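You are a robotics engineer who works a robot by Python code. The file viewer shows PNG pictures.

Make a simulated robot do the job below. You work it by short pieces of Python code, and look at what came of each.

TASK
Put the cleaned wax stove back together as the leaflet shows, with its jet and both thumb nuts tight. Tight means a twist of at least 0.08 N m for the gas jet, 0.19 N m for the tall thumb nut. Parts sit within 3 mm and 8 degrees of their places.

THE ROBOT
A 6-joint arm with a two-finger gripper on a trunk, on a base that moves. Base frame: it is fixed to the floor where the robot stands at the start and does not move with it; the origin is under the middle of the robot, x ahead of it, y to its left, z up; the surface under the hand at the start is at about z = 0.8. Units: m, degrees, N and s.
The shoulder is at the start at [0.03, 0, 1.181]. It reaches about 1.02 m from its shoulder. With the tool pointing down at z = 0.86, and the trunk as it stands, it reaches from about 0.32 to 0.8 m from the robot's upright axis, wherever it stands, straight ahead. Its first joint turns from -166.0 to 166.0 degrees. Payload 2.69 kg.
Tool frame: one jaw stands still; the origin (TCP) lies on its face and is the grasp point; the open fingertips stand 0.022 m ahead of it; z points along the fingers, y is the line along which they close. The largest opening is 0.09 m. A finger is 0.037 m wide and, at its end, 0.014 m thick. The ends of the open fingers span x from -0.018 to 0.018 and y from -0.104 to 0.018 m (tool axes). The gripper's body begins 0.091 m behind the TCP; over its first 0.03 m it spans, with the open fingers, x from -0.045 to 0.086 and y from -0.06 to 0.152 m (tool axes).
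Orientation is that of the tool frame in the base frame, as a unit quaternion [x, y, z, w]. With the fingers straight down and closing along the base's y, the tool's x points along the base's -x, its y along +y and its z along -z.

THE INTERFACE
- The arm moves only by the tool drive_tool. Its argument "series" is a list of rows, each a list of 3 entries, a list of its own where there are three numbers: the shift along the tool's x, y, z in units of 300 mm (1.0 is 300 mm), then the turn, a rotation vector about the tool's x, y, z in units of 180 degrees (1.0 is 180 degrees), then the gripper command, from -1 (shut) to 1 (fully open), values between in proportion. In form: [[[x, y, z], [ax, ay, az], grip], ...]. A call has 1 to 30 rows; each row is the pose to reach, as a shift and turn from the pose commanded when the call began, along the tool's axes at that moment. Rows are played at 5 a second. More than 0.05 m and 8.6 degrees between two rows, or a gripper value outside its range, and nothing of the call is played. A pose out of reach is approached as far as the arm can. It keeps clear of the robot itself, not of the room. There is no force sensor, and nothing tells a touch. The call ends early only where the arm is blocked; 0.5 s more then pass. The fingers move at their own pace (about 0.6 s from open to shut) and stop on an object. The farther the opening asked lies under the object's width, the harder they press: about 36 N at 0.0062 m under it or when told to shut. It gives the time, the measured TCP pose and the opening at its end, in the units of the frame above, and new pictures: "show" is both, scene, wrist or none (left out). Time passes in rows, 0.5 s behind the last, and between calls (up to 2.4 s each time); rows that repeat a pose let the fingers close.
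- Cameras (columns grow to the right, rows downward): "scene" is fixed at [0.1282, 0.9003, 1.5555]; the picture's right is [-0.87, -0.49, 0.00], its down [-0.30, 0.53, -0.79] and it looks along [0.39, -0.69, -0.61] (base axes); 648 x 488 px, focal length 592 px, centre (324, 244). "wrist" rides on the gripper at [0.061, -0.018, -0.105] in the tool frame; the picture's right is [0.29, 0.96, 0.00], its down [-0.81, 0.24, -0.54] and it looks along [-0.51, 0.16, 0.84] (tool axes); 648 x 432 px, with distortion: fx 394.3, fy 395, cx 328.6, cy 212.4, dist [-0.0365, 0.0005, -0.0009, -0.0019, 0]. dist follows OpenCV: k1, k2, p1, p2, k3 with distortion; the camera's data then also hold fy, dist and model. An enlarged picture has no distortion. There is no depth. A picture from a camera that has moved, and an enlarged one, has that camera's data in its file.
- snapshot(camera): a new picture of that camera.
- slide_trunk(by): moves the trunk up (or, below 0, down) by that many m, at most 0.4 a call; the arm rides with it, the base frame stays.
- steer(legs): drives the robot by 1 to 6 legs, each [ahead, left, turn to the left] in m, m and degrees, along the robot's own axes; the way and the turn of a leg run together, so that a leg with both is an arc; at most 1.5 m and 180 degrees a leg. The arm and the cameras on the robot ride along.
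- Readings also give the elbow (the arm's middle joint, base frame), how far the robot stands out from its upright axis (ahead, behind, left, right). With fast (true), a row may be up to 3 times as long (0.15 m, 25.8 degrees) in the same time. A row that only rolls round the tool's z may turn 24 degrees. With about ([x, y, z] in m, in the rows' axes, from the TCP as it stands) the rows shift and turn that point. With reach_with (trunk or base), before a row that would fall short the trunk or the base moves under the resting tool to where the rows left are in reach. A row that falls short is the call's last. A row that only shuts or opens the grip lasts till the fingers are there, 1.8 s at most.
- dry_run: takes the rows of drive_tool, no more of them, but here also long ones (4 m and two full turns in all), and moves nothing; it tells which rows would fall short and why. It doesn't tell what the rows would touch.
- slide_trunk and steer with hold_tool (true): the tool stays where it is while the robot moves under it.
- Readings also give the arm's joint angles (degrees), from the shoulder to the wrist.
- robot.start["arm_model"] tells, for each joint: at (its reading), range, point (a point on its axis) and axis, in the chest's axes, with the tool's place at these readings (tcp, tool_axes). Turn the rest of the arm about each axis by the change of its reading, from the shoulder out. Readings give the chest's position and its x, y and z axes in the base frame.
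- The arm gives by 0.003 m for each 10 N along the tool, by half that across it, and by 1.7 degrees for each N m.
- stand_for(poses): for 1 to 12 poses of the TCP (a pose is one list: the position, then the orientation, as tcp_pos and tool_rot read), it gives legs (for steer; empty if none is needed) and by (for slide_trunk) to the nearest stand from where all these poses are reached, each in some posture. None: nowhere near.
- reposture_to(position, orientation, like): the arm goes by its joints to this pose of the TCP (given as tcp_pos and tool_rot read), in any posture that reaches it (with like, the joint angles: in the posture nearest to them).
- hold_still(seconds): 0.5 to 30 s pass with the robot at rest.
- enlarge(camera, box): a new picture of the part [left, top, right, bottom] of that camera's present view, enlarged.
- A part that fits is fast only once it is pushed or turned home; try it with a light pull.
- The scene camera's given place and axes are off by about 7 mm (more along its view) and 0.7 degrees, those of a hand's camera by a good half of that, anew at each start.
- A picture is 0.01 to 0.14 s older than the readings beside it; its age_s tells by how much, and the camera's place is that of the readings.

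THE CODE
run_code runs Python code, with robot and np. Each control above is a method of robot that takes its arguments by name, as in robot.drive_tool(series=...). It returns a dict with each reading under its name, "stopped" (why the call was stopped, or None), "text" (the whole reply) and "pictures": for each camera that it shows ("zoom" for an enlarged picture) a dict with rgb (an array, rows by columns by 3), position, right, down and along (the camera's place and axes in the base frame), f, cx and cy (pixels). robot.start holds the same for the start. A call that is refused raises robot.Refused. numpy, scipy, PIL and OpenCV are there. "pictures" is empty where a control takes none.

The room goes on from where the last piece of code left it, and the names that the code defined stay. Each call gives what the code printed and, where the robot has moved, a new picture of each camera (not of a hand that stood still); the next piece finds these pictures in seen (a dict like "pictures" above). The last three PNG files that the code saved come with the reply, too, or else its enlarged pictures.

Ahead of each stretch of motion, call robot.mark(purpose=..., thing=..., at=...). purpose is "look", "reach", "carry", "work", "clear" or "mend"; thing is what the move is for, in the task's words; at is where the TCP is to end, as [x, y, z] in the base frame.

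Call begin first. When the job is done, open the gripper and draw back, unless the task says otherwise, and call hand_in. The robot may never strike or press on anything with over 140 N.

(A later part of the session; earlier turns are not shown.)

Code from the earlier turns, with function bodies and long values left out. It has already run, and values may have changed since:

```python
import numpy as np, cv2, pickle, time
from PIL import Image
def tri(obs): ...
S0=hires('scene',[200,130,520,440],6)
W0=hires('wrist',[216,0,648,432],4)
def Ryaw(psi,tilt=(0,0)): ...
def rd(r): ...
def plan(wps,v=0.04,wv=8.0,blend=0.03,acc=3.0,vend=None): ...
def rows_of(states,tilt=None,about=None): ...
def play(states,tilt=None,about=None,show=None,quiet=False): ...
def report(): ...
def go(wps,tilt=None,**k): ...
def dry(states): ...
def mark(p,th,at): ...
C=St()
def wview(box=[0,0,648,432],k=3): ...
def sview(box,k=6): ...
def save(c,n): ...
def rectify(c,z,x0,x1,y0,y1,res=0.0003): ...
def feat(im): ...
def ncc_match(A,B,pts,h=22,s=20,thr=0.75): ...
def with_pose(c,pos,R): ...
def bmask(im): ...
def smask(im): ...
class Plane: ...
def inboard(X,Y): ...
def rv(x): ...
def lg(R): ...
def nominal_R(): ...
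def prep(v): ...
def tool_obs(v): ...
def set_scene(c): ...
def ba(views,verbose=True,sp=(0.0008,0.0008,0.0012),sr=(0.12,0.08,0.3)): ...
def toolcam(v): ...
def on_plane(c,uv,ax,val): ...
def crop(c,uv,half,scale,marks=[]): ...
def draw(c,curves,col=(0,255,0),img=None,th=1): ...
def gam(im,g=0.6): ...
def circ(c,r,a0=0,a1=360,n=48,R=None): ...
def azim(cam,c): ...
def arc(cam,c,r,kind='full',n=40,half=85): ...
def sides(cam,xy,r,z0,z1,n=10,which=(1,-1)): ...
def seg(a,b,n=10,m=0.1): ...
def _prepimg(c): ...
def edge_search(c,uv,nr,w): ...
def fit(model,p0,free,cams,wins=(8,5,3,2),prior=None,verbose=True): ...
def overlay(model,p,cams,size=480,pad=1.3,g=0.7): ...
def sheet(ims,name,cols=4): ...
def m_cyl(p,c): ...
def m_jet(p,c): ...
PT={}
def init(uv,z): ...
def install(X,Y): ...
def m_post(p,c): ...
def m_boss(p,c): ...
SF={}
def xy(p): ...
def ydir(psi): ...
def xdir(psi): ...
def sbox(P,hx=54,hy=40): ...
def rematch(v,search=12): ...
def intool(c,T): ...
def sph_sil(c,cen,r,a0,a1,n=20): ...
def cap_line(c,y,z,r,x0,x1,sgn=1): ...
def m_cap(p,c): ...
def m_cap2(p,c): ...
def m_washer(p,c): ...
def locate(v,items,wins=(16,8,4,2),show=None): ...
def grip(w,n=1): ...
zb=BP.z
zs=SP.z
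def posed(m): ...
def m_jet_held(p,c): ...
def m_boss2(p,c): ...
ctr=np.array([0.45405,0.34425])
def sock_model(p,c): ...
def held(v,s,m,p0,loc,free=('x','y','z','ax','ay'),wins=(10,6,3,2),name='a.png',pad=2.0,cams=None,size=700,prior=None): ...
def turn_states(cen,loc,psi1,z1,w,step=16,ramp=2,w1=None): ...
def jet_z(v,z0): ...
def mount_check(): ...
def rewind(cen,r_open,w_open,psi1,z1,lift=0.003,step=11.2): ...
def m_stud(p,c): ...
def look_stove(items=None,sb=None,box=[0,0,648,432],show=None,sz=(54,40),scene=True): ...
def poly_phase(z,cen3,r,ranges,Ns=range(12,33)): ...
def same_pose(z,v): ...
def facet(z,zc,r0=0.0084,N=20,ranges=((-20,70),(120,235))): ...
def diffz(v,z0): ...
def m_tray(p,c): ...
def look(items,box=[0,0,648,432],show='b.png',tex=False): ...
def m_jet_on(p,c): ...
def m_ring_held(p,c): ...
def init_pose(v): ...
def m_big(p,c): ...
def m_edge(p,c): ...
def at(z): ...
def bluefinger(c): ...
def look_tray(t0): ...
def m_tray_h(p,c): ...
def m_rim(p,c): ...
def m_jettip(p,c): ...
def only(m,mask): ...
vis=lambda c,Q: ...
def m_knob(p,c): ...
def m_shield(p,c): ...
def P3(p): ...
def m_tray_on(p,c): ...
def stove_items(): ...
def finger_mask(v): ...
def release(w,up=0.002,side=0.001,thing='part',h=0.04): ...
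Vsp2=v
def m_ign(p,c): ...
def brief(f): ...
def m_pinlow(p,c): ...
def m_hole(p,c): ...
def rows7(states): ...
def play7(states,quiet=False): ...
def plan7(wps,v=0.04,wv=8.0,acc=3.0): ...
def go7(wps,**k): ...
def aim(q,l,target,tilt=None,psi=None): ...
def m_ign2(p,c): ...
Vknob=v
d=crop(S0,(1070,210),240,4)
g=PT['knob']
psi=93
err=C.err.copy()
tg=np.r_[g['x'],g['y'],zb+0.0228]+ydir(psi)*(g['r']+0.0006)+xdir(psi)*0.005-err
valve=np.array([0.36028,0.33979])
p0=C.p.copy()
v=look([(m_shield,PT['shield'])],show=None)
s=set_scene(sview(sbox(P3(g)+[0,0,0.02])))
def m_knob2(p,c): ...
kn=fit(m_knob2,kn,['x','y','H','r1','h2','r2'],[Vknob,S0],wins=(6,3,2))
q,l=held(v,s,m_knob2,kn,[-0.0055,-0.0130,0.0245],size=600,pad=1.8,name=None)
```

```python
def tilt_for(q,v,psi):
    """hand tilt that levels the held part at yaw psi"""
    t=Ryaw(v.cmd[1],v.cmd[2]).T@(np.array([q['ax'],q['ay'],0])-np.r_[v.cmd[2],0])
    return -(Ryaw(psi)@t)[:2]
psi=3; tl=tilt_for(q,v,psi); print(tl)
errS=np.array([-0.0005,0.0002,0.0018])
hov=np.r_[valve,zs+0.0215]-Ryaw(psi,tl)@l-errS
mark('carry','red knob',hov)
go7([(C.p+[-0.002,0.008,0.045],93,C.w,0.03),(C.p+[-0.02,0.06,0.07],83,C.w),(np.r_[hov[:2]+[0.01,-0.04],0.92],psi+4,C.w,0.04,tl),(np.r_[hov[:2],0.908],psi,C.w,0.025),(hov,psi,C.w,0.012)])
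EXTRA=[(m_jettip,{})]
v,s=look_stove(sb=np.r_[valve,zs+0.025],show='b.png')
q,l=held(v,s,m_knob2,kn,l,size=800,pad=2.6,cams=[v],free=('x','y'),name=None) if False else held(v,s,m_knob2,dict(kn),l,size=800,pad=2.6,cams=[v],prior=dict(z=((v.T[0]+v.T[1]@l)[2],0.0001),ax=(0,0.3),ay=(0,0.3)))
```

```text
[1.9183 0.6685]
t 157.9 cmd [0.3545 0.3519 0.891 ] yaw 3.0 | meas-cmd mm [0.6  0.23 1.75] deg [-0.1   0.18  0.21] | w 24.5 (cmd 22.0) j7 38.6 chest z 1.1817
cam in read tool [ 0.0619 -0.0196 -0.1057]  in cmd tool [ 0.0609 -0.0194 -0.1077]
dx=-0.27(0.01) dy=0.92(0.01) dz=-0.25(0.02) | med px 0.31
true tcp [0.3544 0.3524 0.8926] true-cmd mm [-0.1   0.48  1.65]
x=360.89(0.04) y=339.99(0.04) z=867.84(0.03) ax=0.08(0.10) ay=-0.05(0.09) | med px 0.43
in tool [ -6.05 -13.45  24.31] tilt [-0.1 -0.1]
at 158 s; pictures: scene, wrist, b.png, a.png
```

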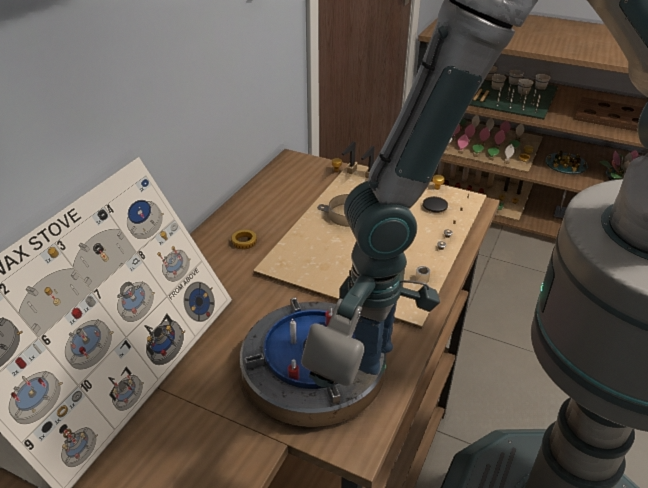

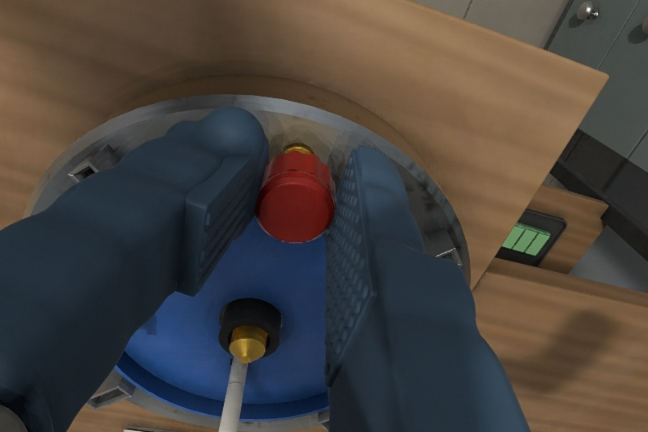

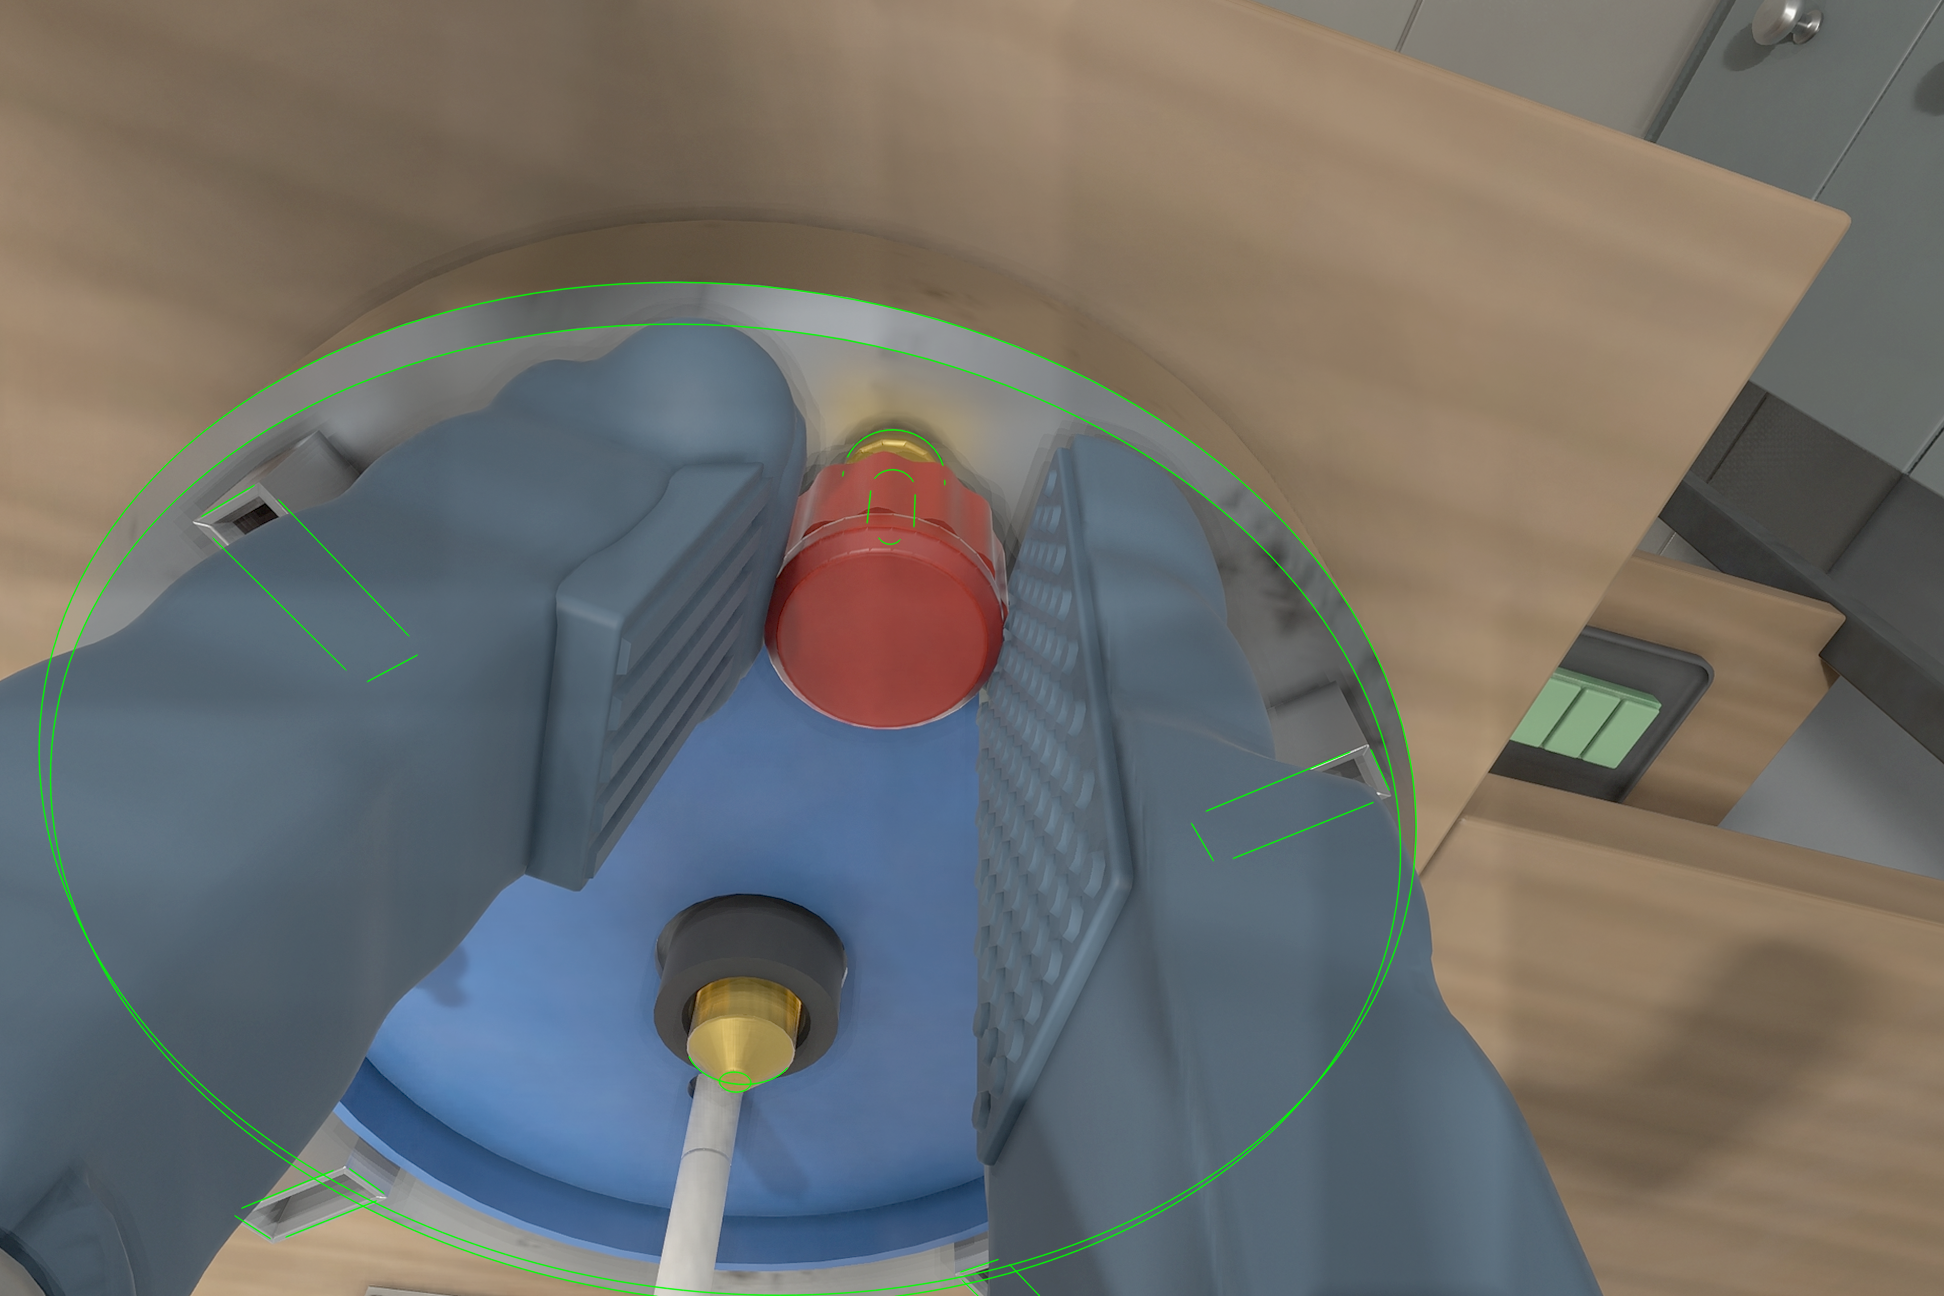

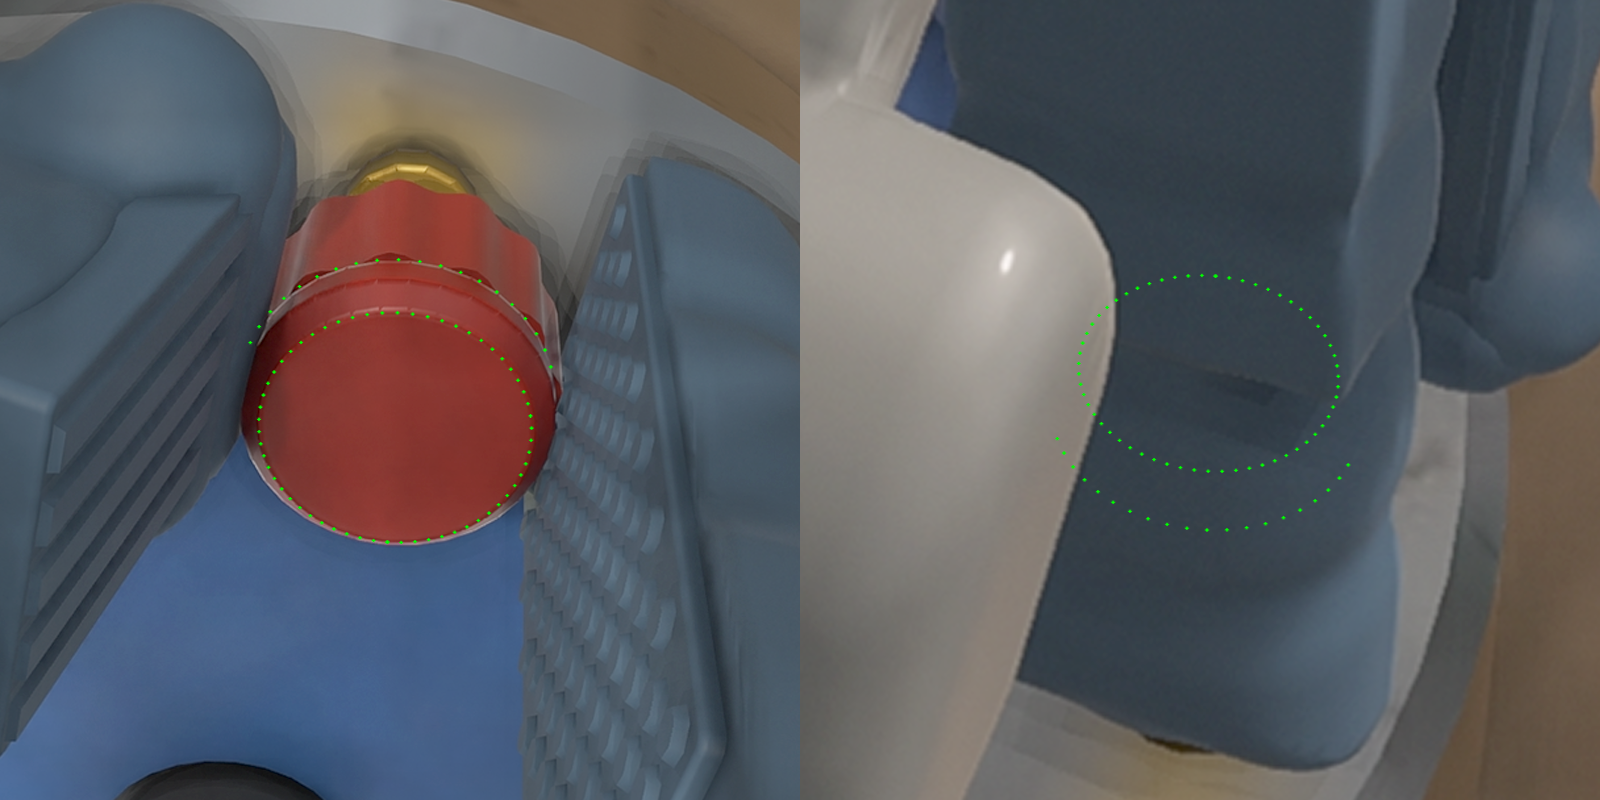

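```python
pA=aim(q,l,np.r_[valve,zs+0.0185]); pB=aim(q,l,np.r_[valve,zs+0.011])
mark('carry','red knob',pB)
play7([np.r_[p,psi,C.w] for p in (pA+[0,0,0.001],pA,pA*0.7+pB*0.3,pA*0.35+pB*0.65,pB)])
def held1(v,s,m,p0,l,name='a.png',size=800,pad=2.6,sz=0.0002,sa=0.6):
    return held(v,s,m,dict(p0),l,size=size,pad=pad,cams=[v],name=name,prior=dict(z=((v.T[0]+v.T[1]@l)[2],sz),ax=(0,sa),ay=(0,sa)))
v,s=look_stove(sb=np.r_[valve,zs+0.025])
q,l=held1(v,s,m_knob2,kn,l)
```

```text
t 159.1 cmd [0.3539 0.3517 0.8805] yaw 3.0 | meas-cmd mm [ 0.31 -0.67  0.95] deg [-0.33  0.06  0.21] | w 24.5 (cmd 22.0) j7 38.8 chest z 1.1817
cam in read tool [ 0.0624 -0.0174 -0.1052]  in cmd tool [ 0.0619 -0.0177 -0.1064]
dx=0.13(0.01) dy=0.85(0.01) dz=0.80(0.02) | med px 0.27
true tcp [0.3537 0.3523 0.8826] true-cmd mm [-0.19  0.64  2.03]
x=360.22(0.07) y=339.96(0.06) z=857.82(0.06) ax=0.23(0.17) ay=-0.14(0.15) | med px 0.34
in tool [ -6.08 -13.42  24.32] tilt [-0.2 -0.1]
at 159 s; pictures: scene, wrist, a.png
```

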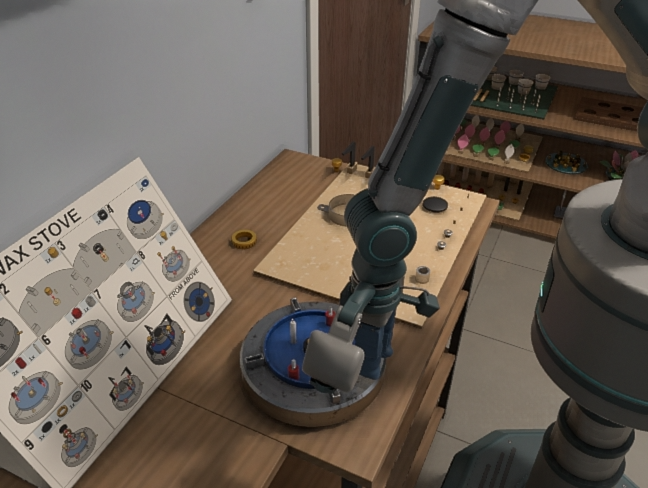

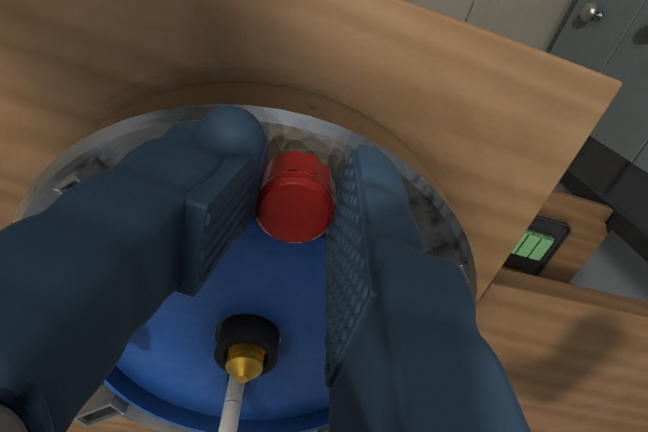

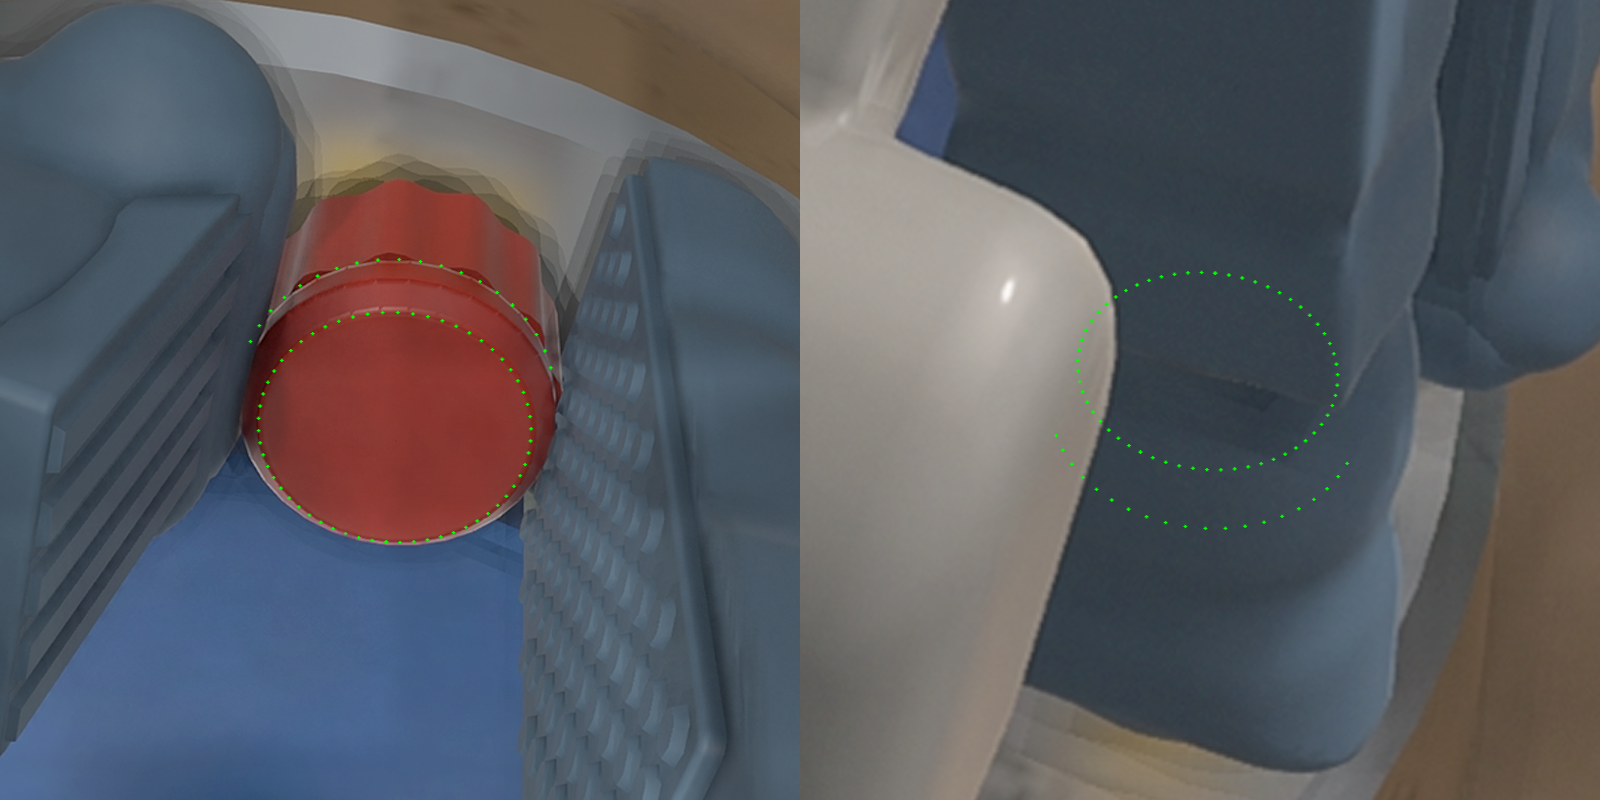

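```python
pB=aim(q,l,np.r_[q['x'],q['y']-0.0001,zs+0.0015])
mark('work','red knob',pB)
p0=C.p.copy(); play7([np.r_[p0+(pB-p0)*u,psi,C.w] for u in (0.25,0.55,0.8,1.0)])
v,s=look_stove(sb=np.r_[valve,zs+0.025])
q,l=held1(v,s,m_knob2,kn,l,sz=0.001); print('knob foot above stove top',(q['z']-zs)*1000)
```

```text
t 160.4 cmd [0.3539 0.3516 0.8707] yaw 3.0 | meas-cmd mm [ 0.01 -1.07  4.44] deg [-0.22 -0.05 -0.02] | w 24.5 (cmd 22.0) j7 39.3 chest z 1.1818
cam in read tool [ 0.0619 -0.017  -0.1056]  in cmd tool [ 0.0621 -0.0175 -0.1101]
dx=0.21(0.01) dy=1.35(0.01) dz=-0.40(0.02) | med px 0.26
true tcp [0.3539 0.3522 0.875 ] true-cmd mm [0.04 0.61 4.37]
x=360.19(0.10) y=339.83(0.06) z=850.77(0.12) ax=0.23(0.17) ay=-0.22(0.17) | med px 0.35
in tool [ -5.82 -13.33  23.86] tilt [-0.2 -0.2]
knob foot above stove top 4.334474322189807
at 160 s; pictures: scene, wrist, a.png
```

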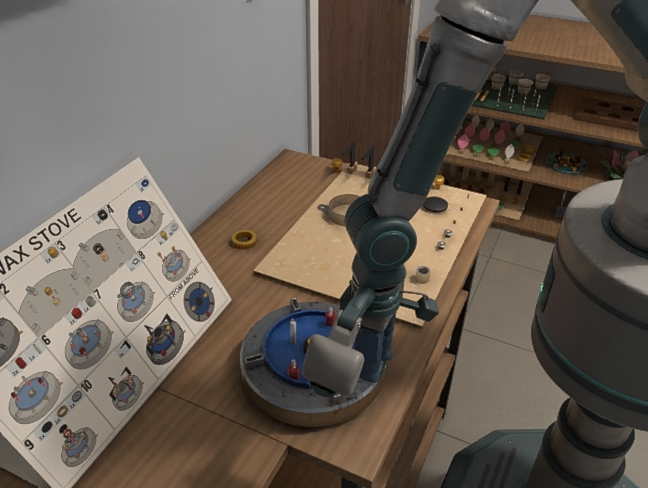

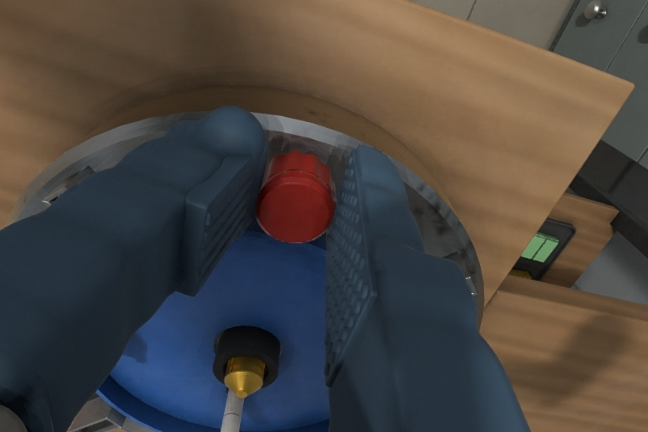

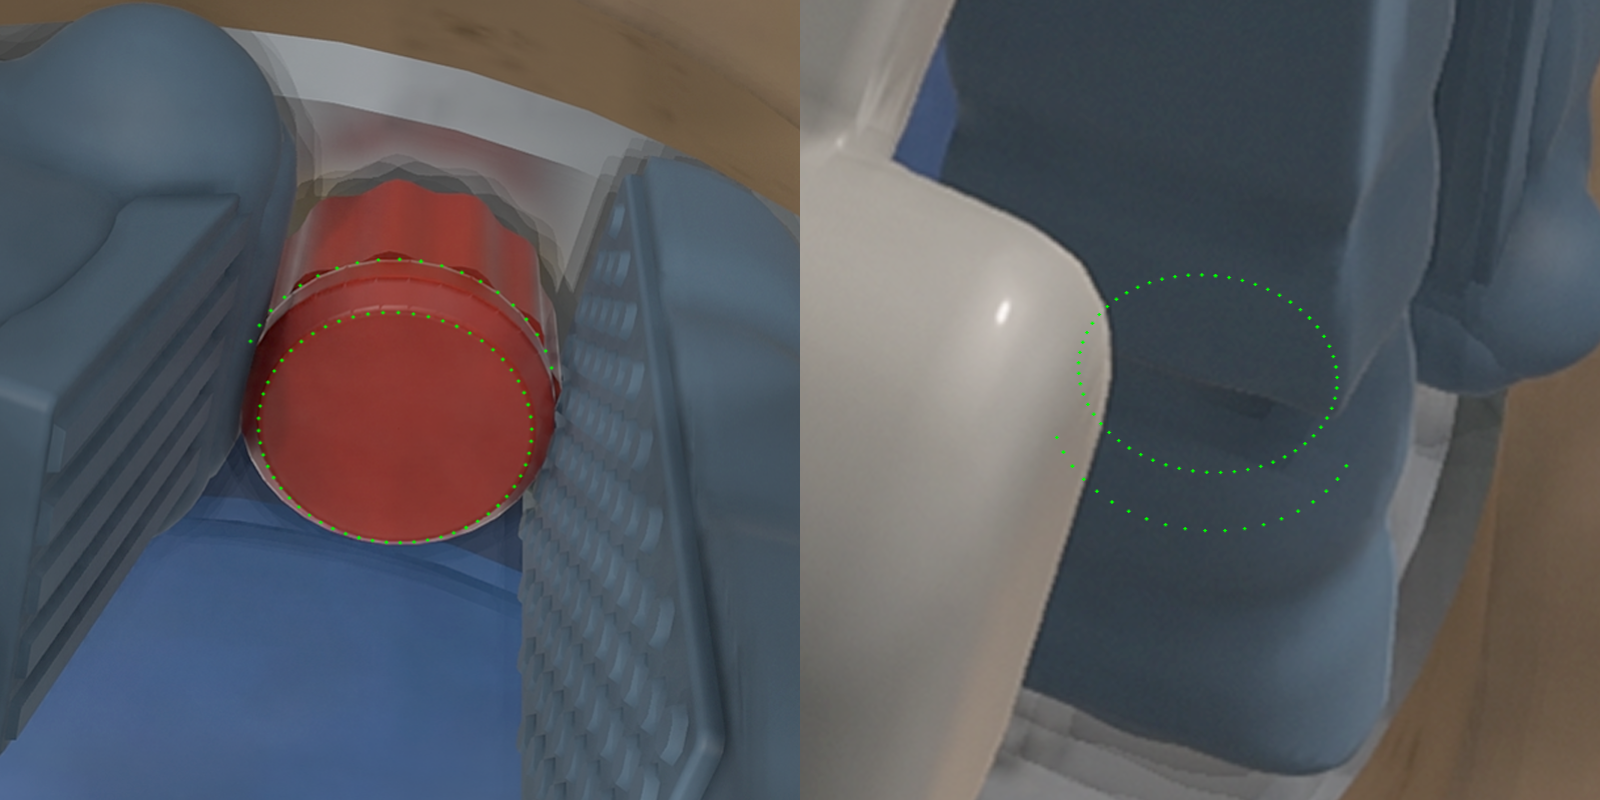

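```python
def letgo(thing,w,up=0.003,side=0.0015,h=0.04):
    mark('clear',thing,C.p+[0,0,h]); p0=C.p.copy(); y=ydir(C.psi)
    play7([np.r_[p0+[0,0,up*0.35]+y*side*0.25,C.psi,w,C.tilt],np.r_[p0+[0,0,up]+y*side,C.psi,w,C.tilt]],quiet=True)
letgo('red knob',0.033)
g=PT['tube']; psi=3
hov=np.r_[g['x'],g['y'],zb+0.025+0.026]+ydir(psi)*(g['r']+0.003)-np.array([-0.001,0.0005,0.002])
mark('reach','grey tube',hov)
go7([(C.p+[0,0,0.032],3,0.033,0.022,(0,0)),(np.r_[0.362,0.25,0.908],3,0.033),(np.r_[hov[:2]+[-0.001,0.025],0.89],psi,0.033),(np.r_[hov[:2],0.878],psi,0.033,0.03),(hov,psi,0.033,0.02)])
v=look([(m_cyl,PT['tube'])]); Vtube=v
```

```text
t 164.8 cmd [0.3769 0.0797 0.8614] yaw 3.0 | meas-cmd mm [-0.99  0.26  1.96] deg [ 0.   -0.11 -0.02] | w 32.5 (cmd 33.0) j7 9.6 chest z 1.1797
cam in read tool [ 0.0613 -0.0182 -0.1057]  in cmd tool [ 0.0625 -0.0179 -0.1076]
dx=-0.30(0.04) dy=0.41(0.01) dz=-0.39(0.09) | med px 0.14
true tcp [0.3758 0.0803 0.8631] true-cmd mm [-1.11  0.6   1.66]
at 165 s; pictures: scene, wrist, b.png
```

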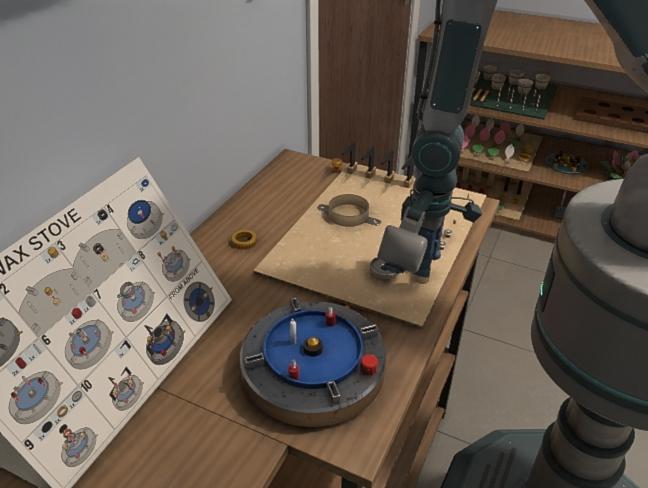

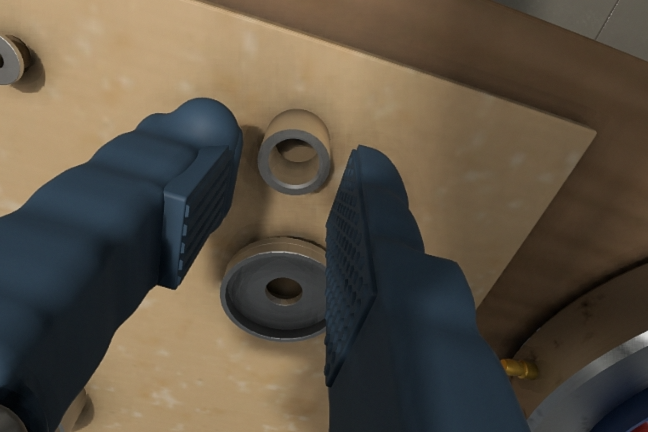

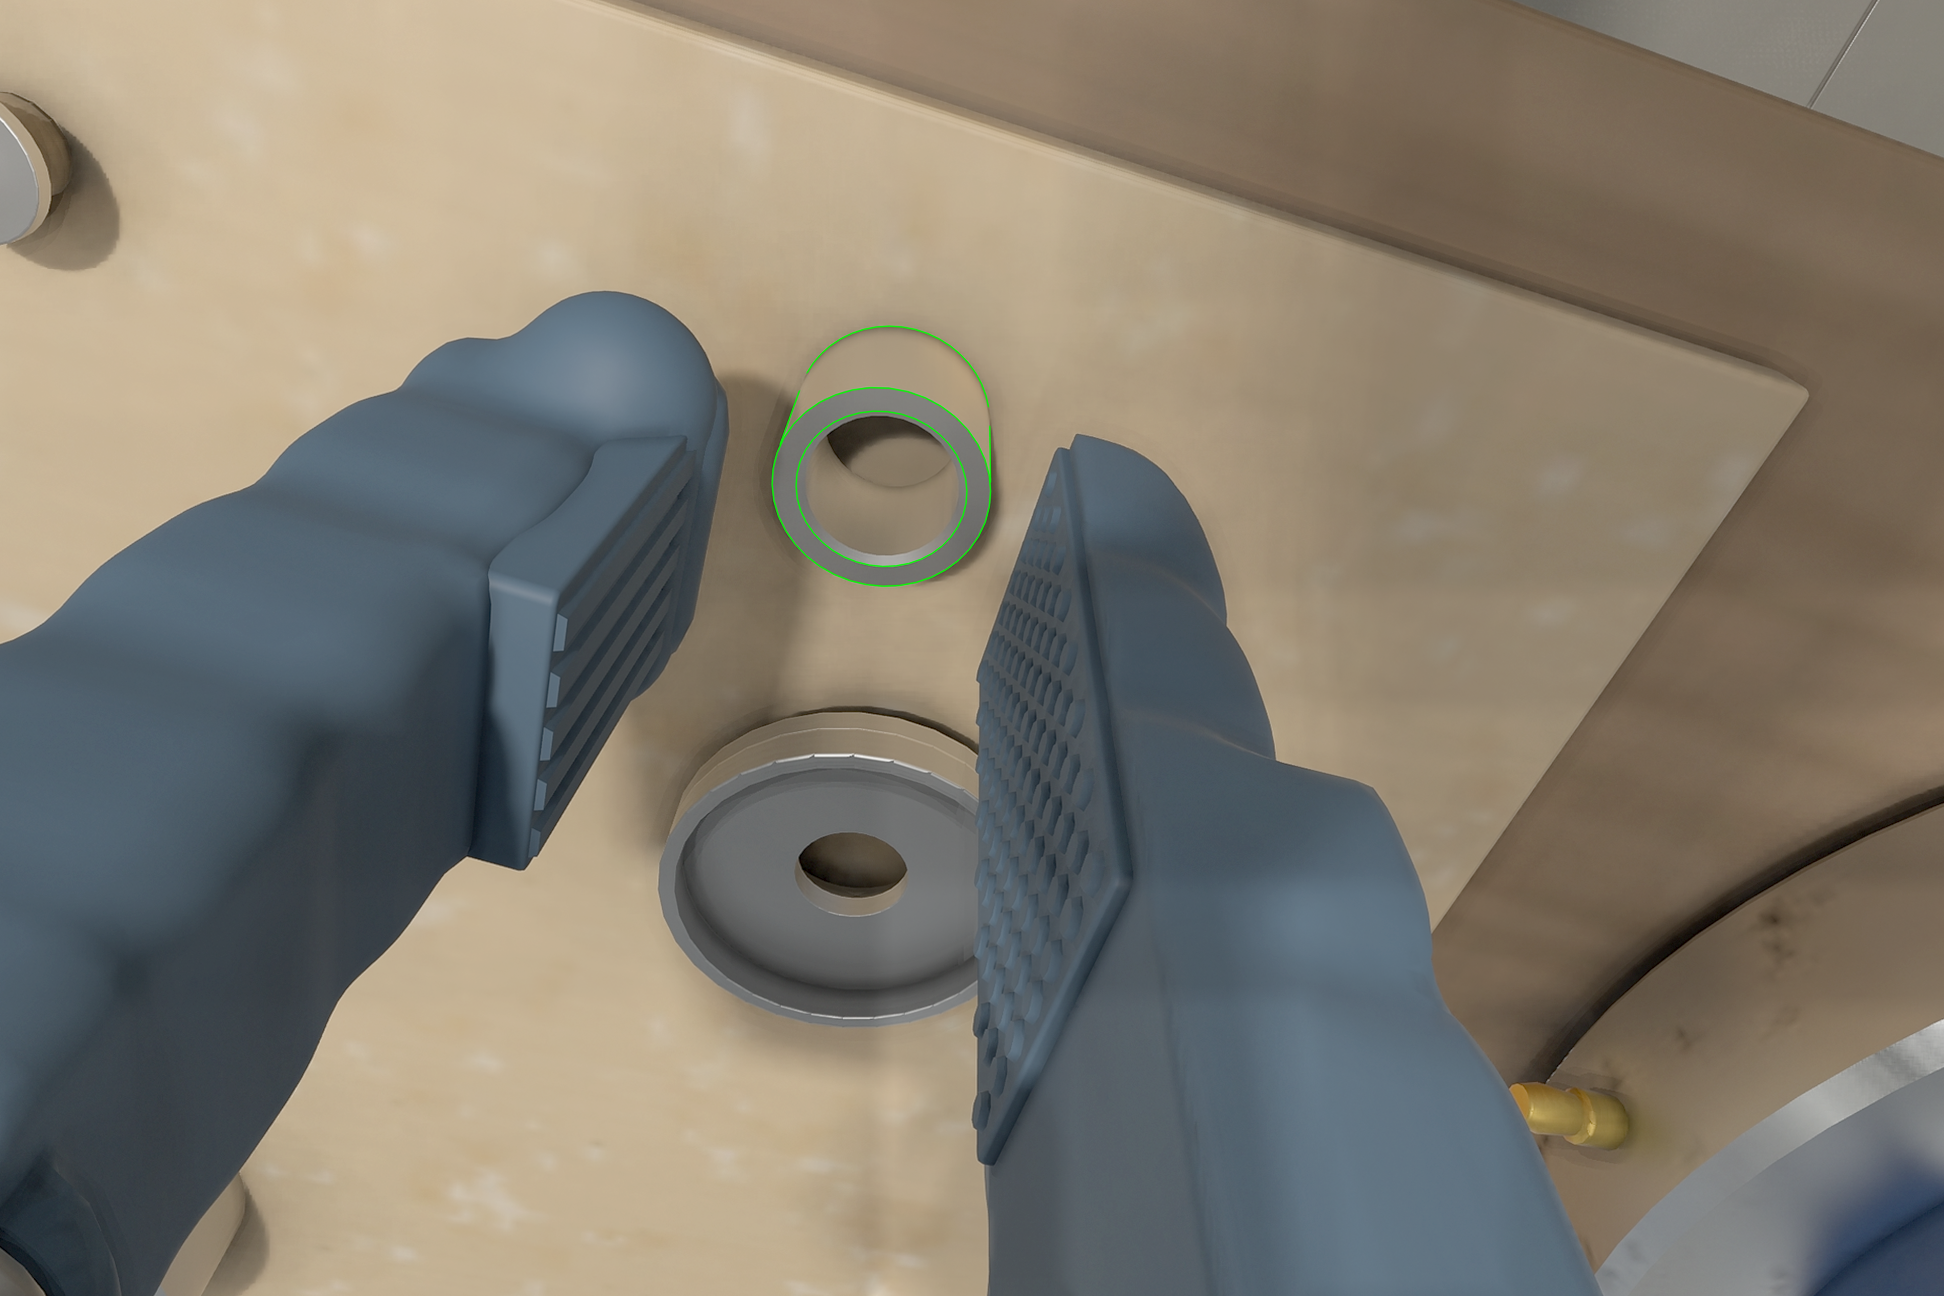

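```python
g=PT['tube']; err=C.err.copy(); err[2]=0.0018
tg=np.r_[g['x'],g['y'],zb+0.0245]+ydir(psi)*(g['r']+0.0006)-err
mark('reach','grey tube',tg)
go7([(tg+ydir(psi)*0.0012+[0,0,0.006],psi,0.033,0.012),(tg,psi,0.033,0.004)],acc=2)
grip(0.0215)
assert 0.0225<C.m['w']<0.027, C.m
l=np.array([0,-0.0128,0.025])
hov=np.r_[ctr,zs+0.029]-Ryaw(psi)@l-errS
mark('carry','grey tube',hov)
go7([(C.p+[0,0.002,0.025],psi,C.w,0.015),(C.p+[0.015,0.06,0.07],psi,C.w),(np.r_[hov[:2]+[-0.025,-0.11],0.921],psi,C.w),(np.r_[hov[:2],0.921],psi,C.w,0.035),(hov,psi,C.w,0.012)])
EXTRA=[]
def stove_items(): return [(sock_model,SF['sock']),(m_rim,SF['rim'])]+EXTRA
v,s=look_stove(sb=np.r_[ctr,zs+0.035],show='b.png')
q,l=held1(v,s,m_cyl,PT['tube'],l,sz=0.0007,sa=1.0)
```

```text
t 166.1 cmd [0.3771 0.0772 0.8351] yaw 3.0 | meas-cmd mm [ 0.18  0.36 -0.14] deg [ 0.    0.   -0.02] | w 32.5 (cmd 33.0) j7 8.4 chest z 1.1797
t 166.8 cmd [0.3771 0.0772 0.8351] yaw 3.0 | meas-cmd mm [ 0.68 -0.74  1.66] deg [-0.    0.11 -0.02] | w 24.7 (cmd 21.5) j7 8.5 chest z 1.1797
t 170.7 cmd [0.4539 0.3568 0.8986] yaw 3.0 | meas-cmd mm [-1.08  0.67  1.96] deg [-0.    0.11 -0.02] | w 24.7 (cmd 21.5) j7 37.1 chest z 1.1803
cam in read tool [ 0.0623 -0.0186 -0.1066]  in cmd tool [ 0.0631 -0.0179 -0.1087]
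dx=-1.02(0.02) dy=-0.00(0.01) dz=0.25(0.02) | med px 0.25
true tcp [0.4518 0.3571 0.9013] true-cmd mm [-2.05  0.23  2.65]
x=452.78(0.04) y=344.31(0.03) z=876.96(0.07) ax=-0.14(0.09) ay=-0.07(0.07) | med px 0.19
in tool [ -0.26 -12.77  24.33] tilt [ 0.1 -0.1]
at 171 s; pictures: scene, wrist, b.png, a.png
```

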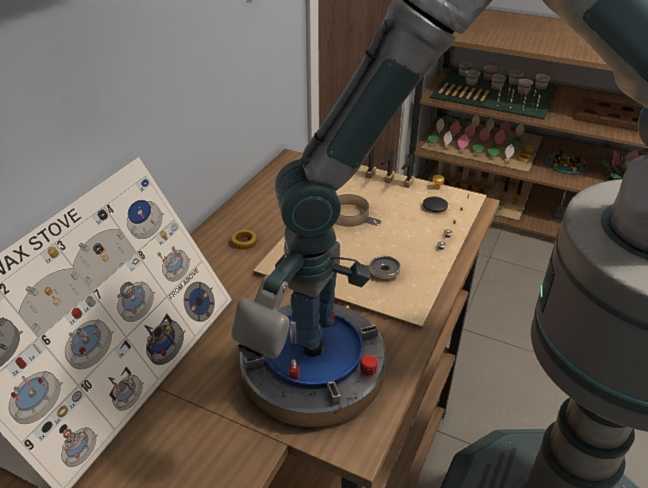

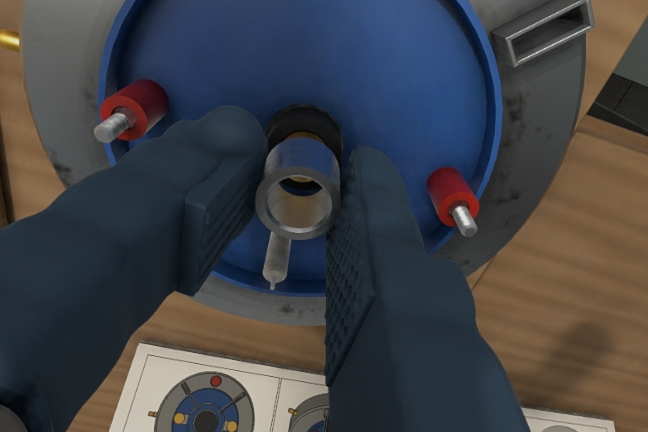

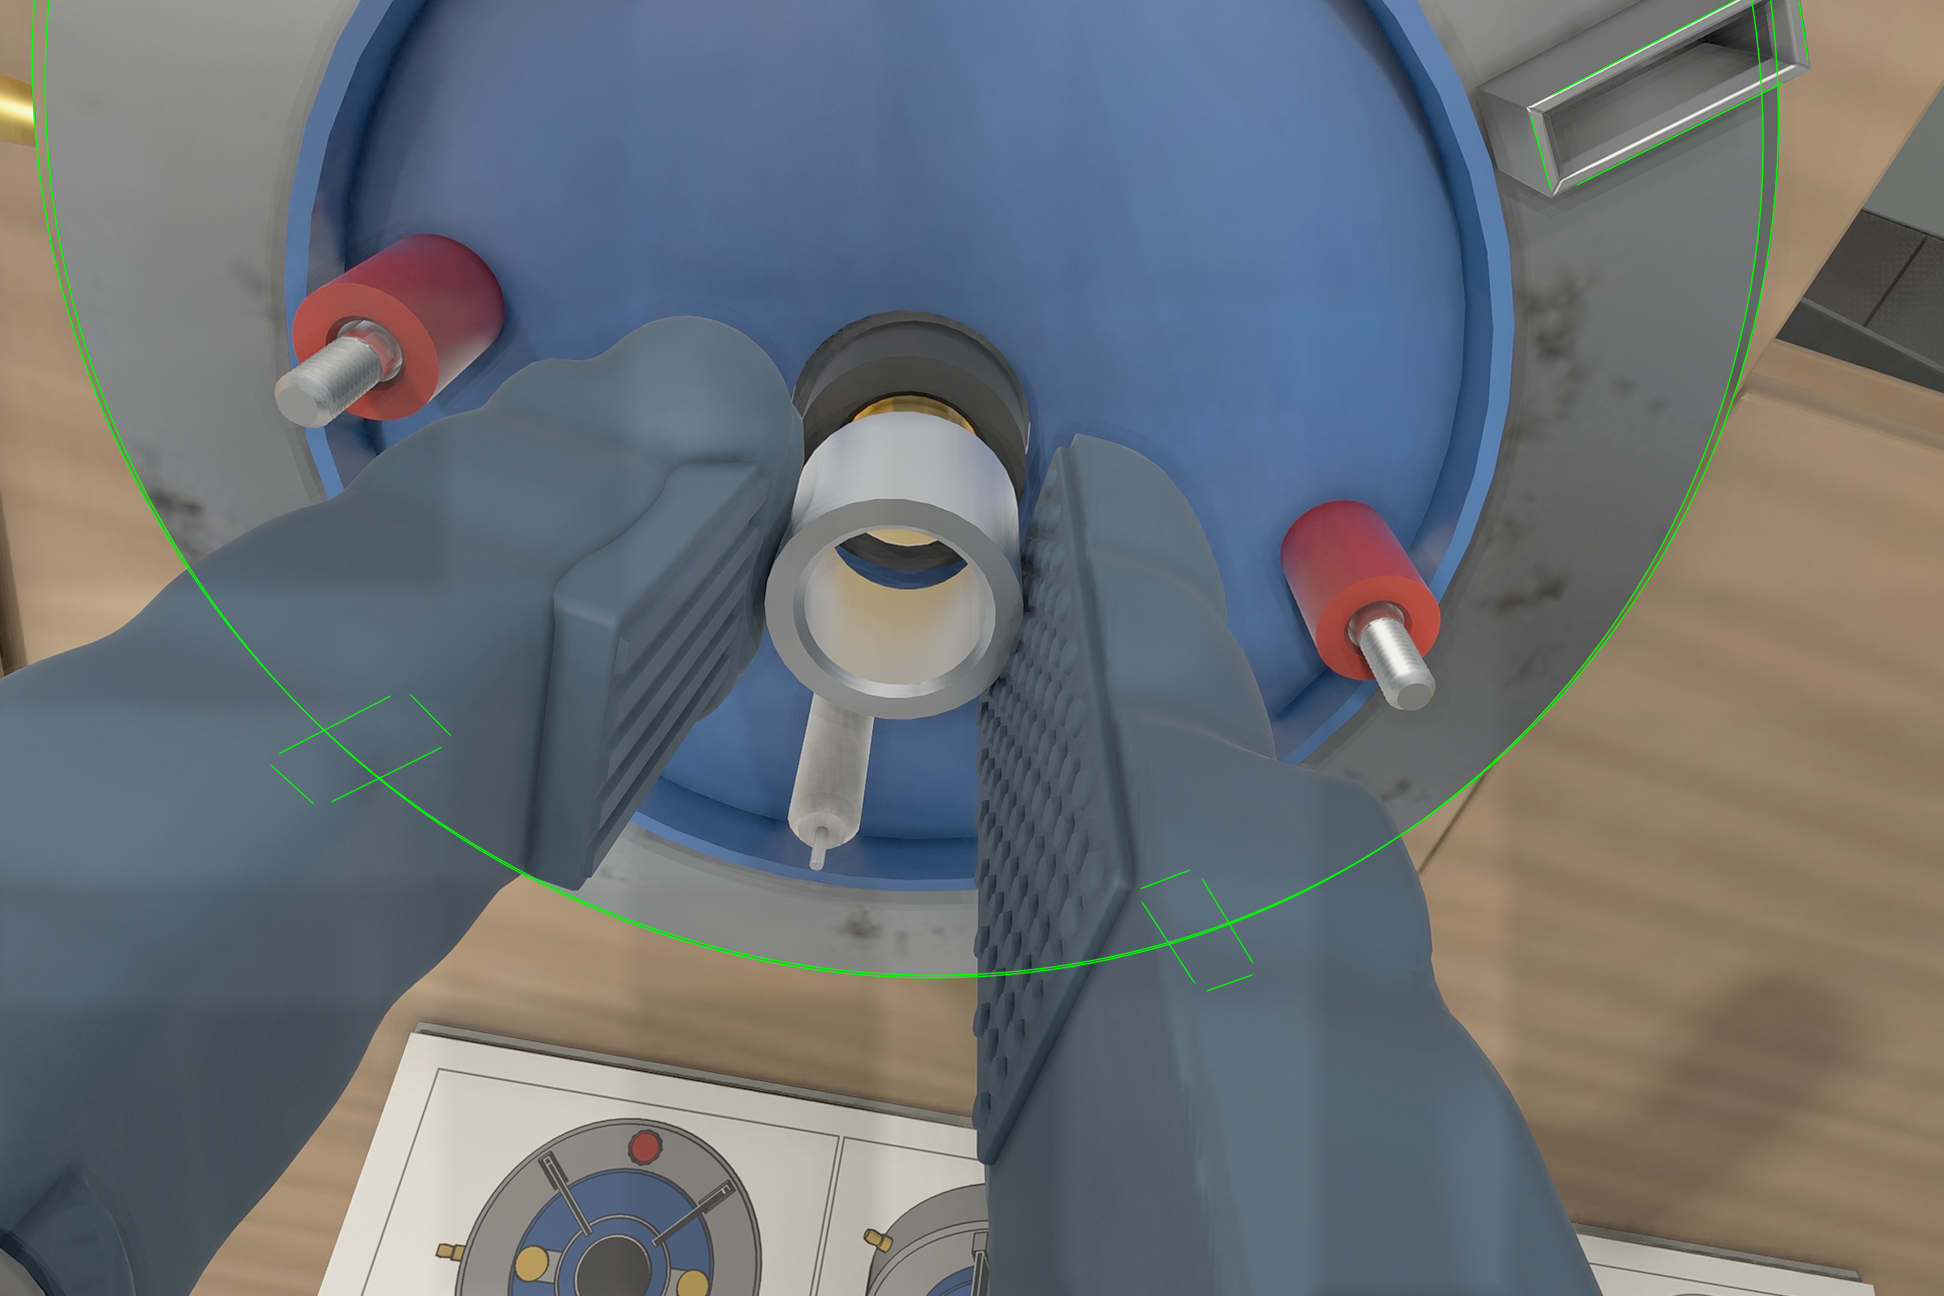

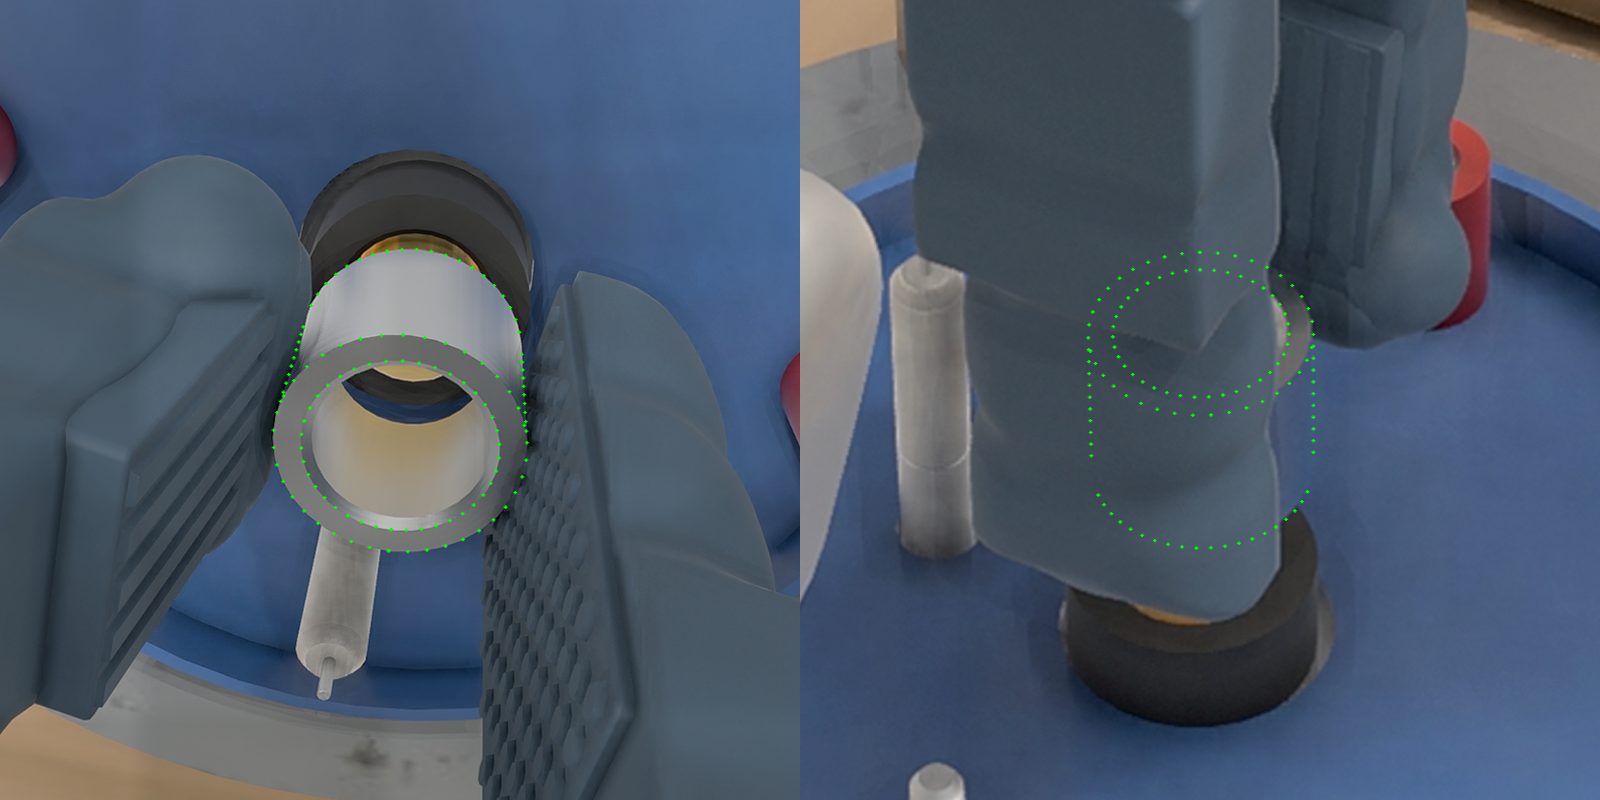

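```python
print(SF['s1'],SF['s2'])
def m_studtop(p,c):
    o=(p['x'],p['y'])
    return sides(c,o,p['r'],zs+p.get('lo',0.0295),zs+0.0375,10)+[arc(c,(*o,zs+p['H']),p['rt'],n=24)]
ST=[dict(x=0.45713,y=0.28138,r=0.0029,H=0.040,rt=0.0021),dict(x=0.45096,y=0.40726,r=0.0029,H=0.040,rt=0.0021)]
ST=[fit(m_studtop,a,['x','y','H','rt','r'],[S0,v,Vsp2],wins=(5,3,2)) for a in ST]
for a in ST: fit(m_studtop,a,['x','y'],[v],wins=(5,3,2))
sheet(overlay(m_studtop,ST[0],[S0,v,Vsp2],size=400,pad=2)+overlay(m_studtop,ST[1],[S0,v,Vsp2],size=400,pad=2),'a.png',cols=3)
```

```text
{'x': np.float64(0.4571338628302916), 'y': np.float64(0.2813763010528932), 'z': np.float64(0.8464353340794979), 'h': 0.04, 'r': np.float64(0.0029769197792308276), 'rt': 0.0018} {'x': np.float64(0.45095524215198196), 'y': np.float64(0.4072615759627441), 'z': np.float64(0.8464353340794979), 'h': 0.04, 'r': np.float64(0.0029885901246777258), 'rt': 0.0018}
x=457.45(0.08) y=280.71(0.07) H=38.61(0.15) rt=2.03(0.02) r=3.01(0.01) | med px 0.27
x=450.92(0.02) y=407.21(0.03) H=39.78(0.05) rt=1.99(0.02) r=2.97(0.02) | med px 0.23
x=457.41(0.02) y=280.72(0.02) | med px 0.19
x=450.90(0.02) y=407.20(0.03) | med px 0.03
at 171 s; pictures: a.png
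```

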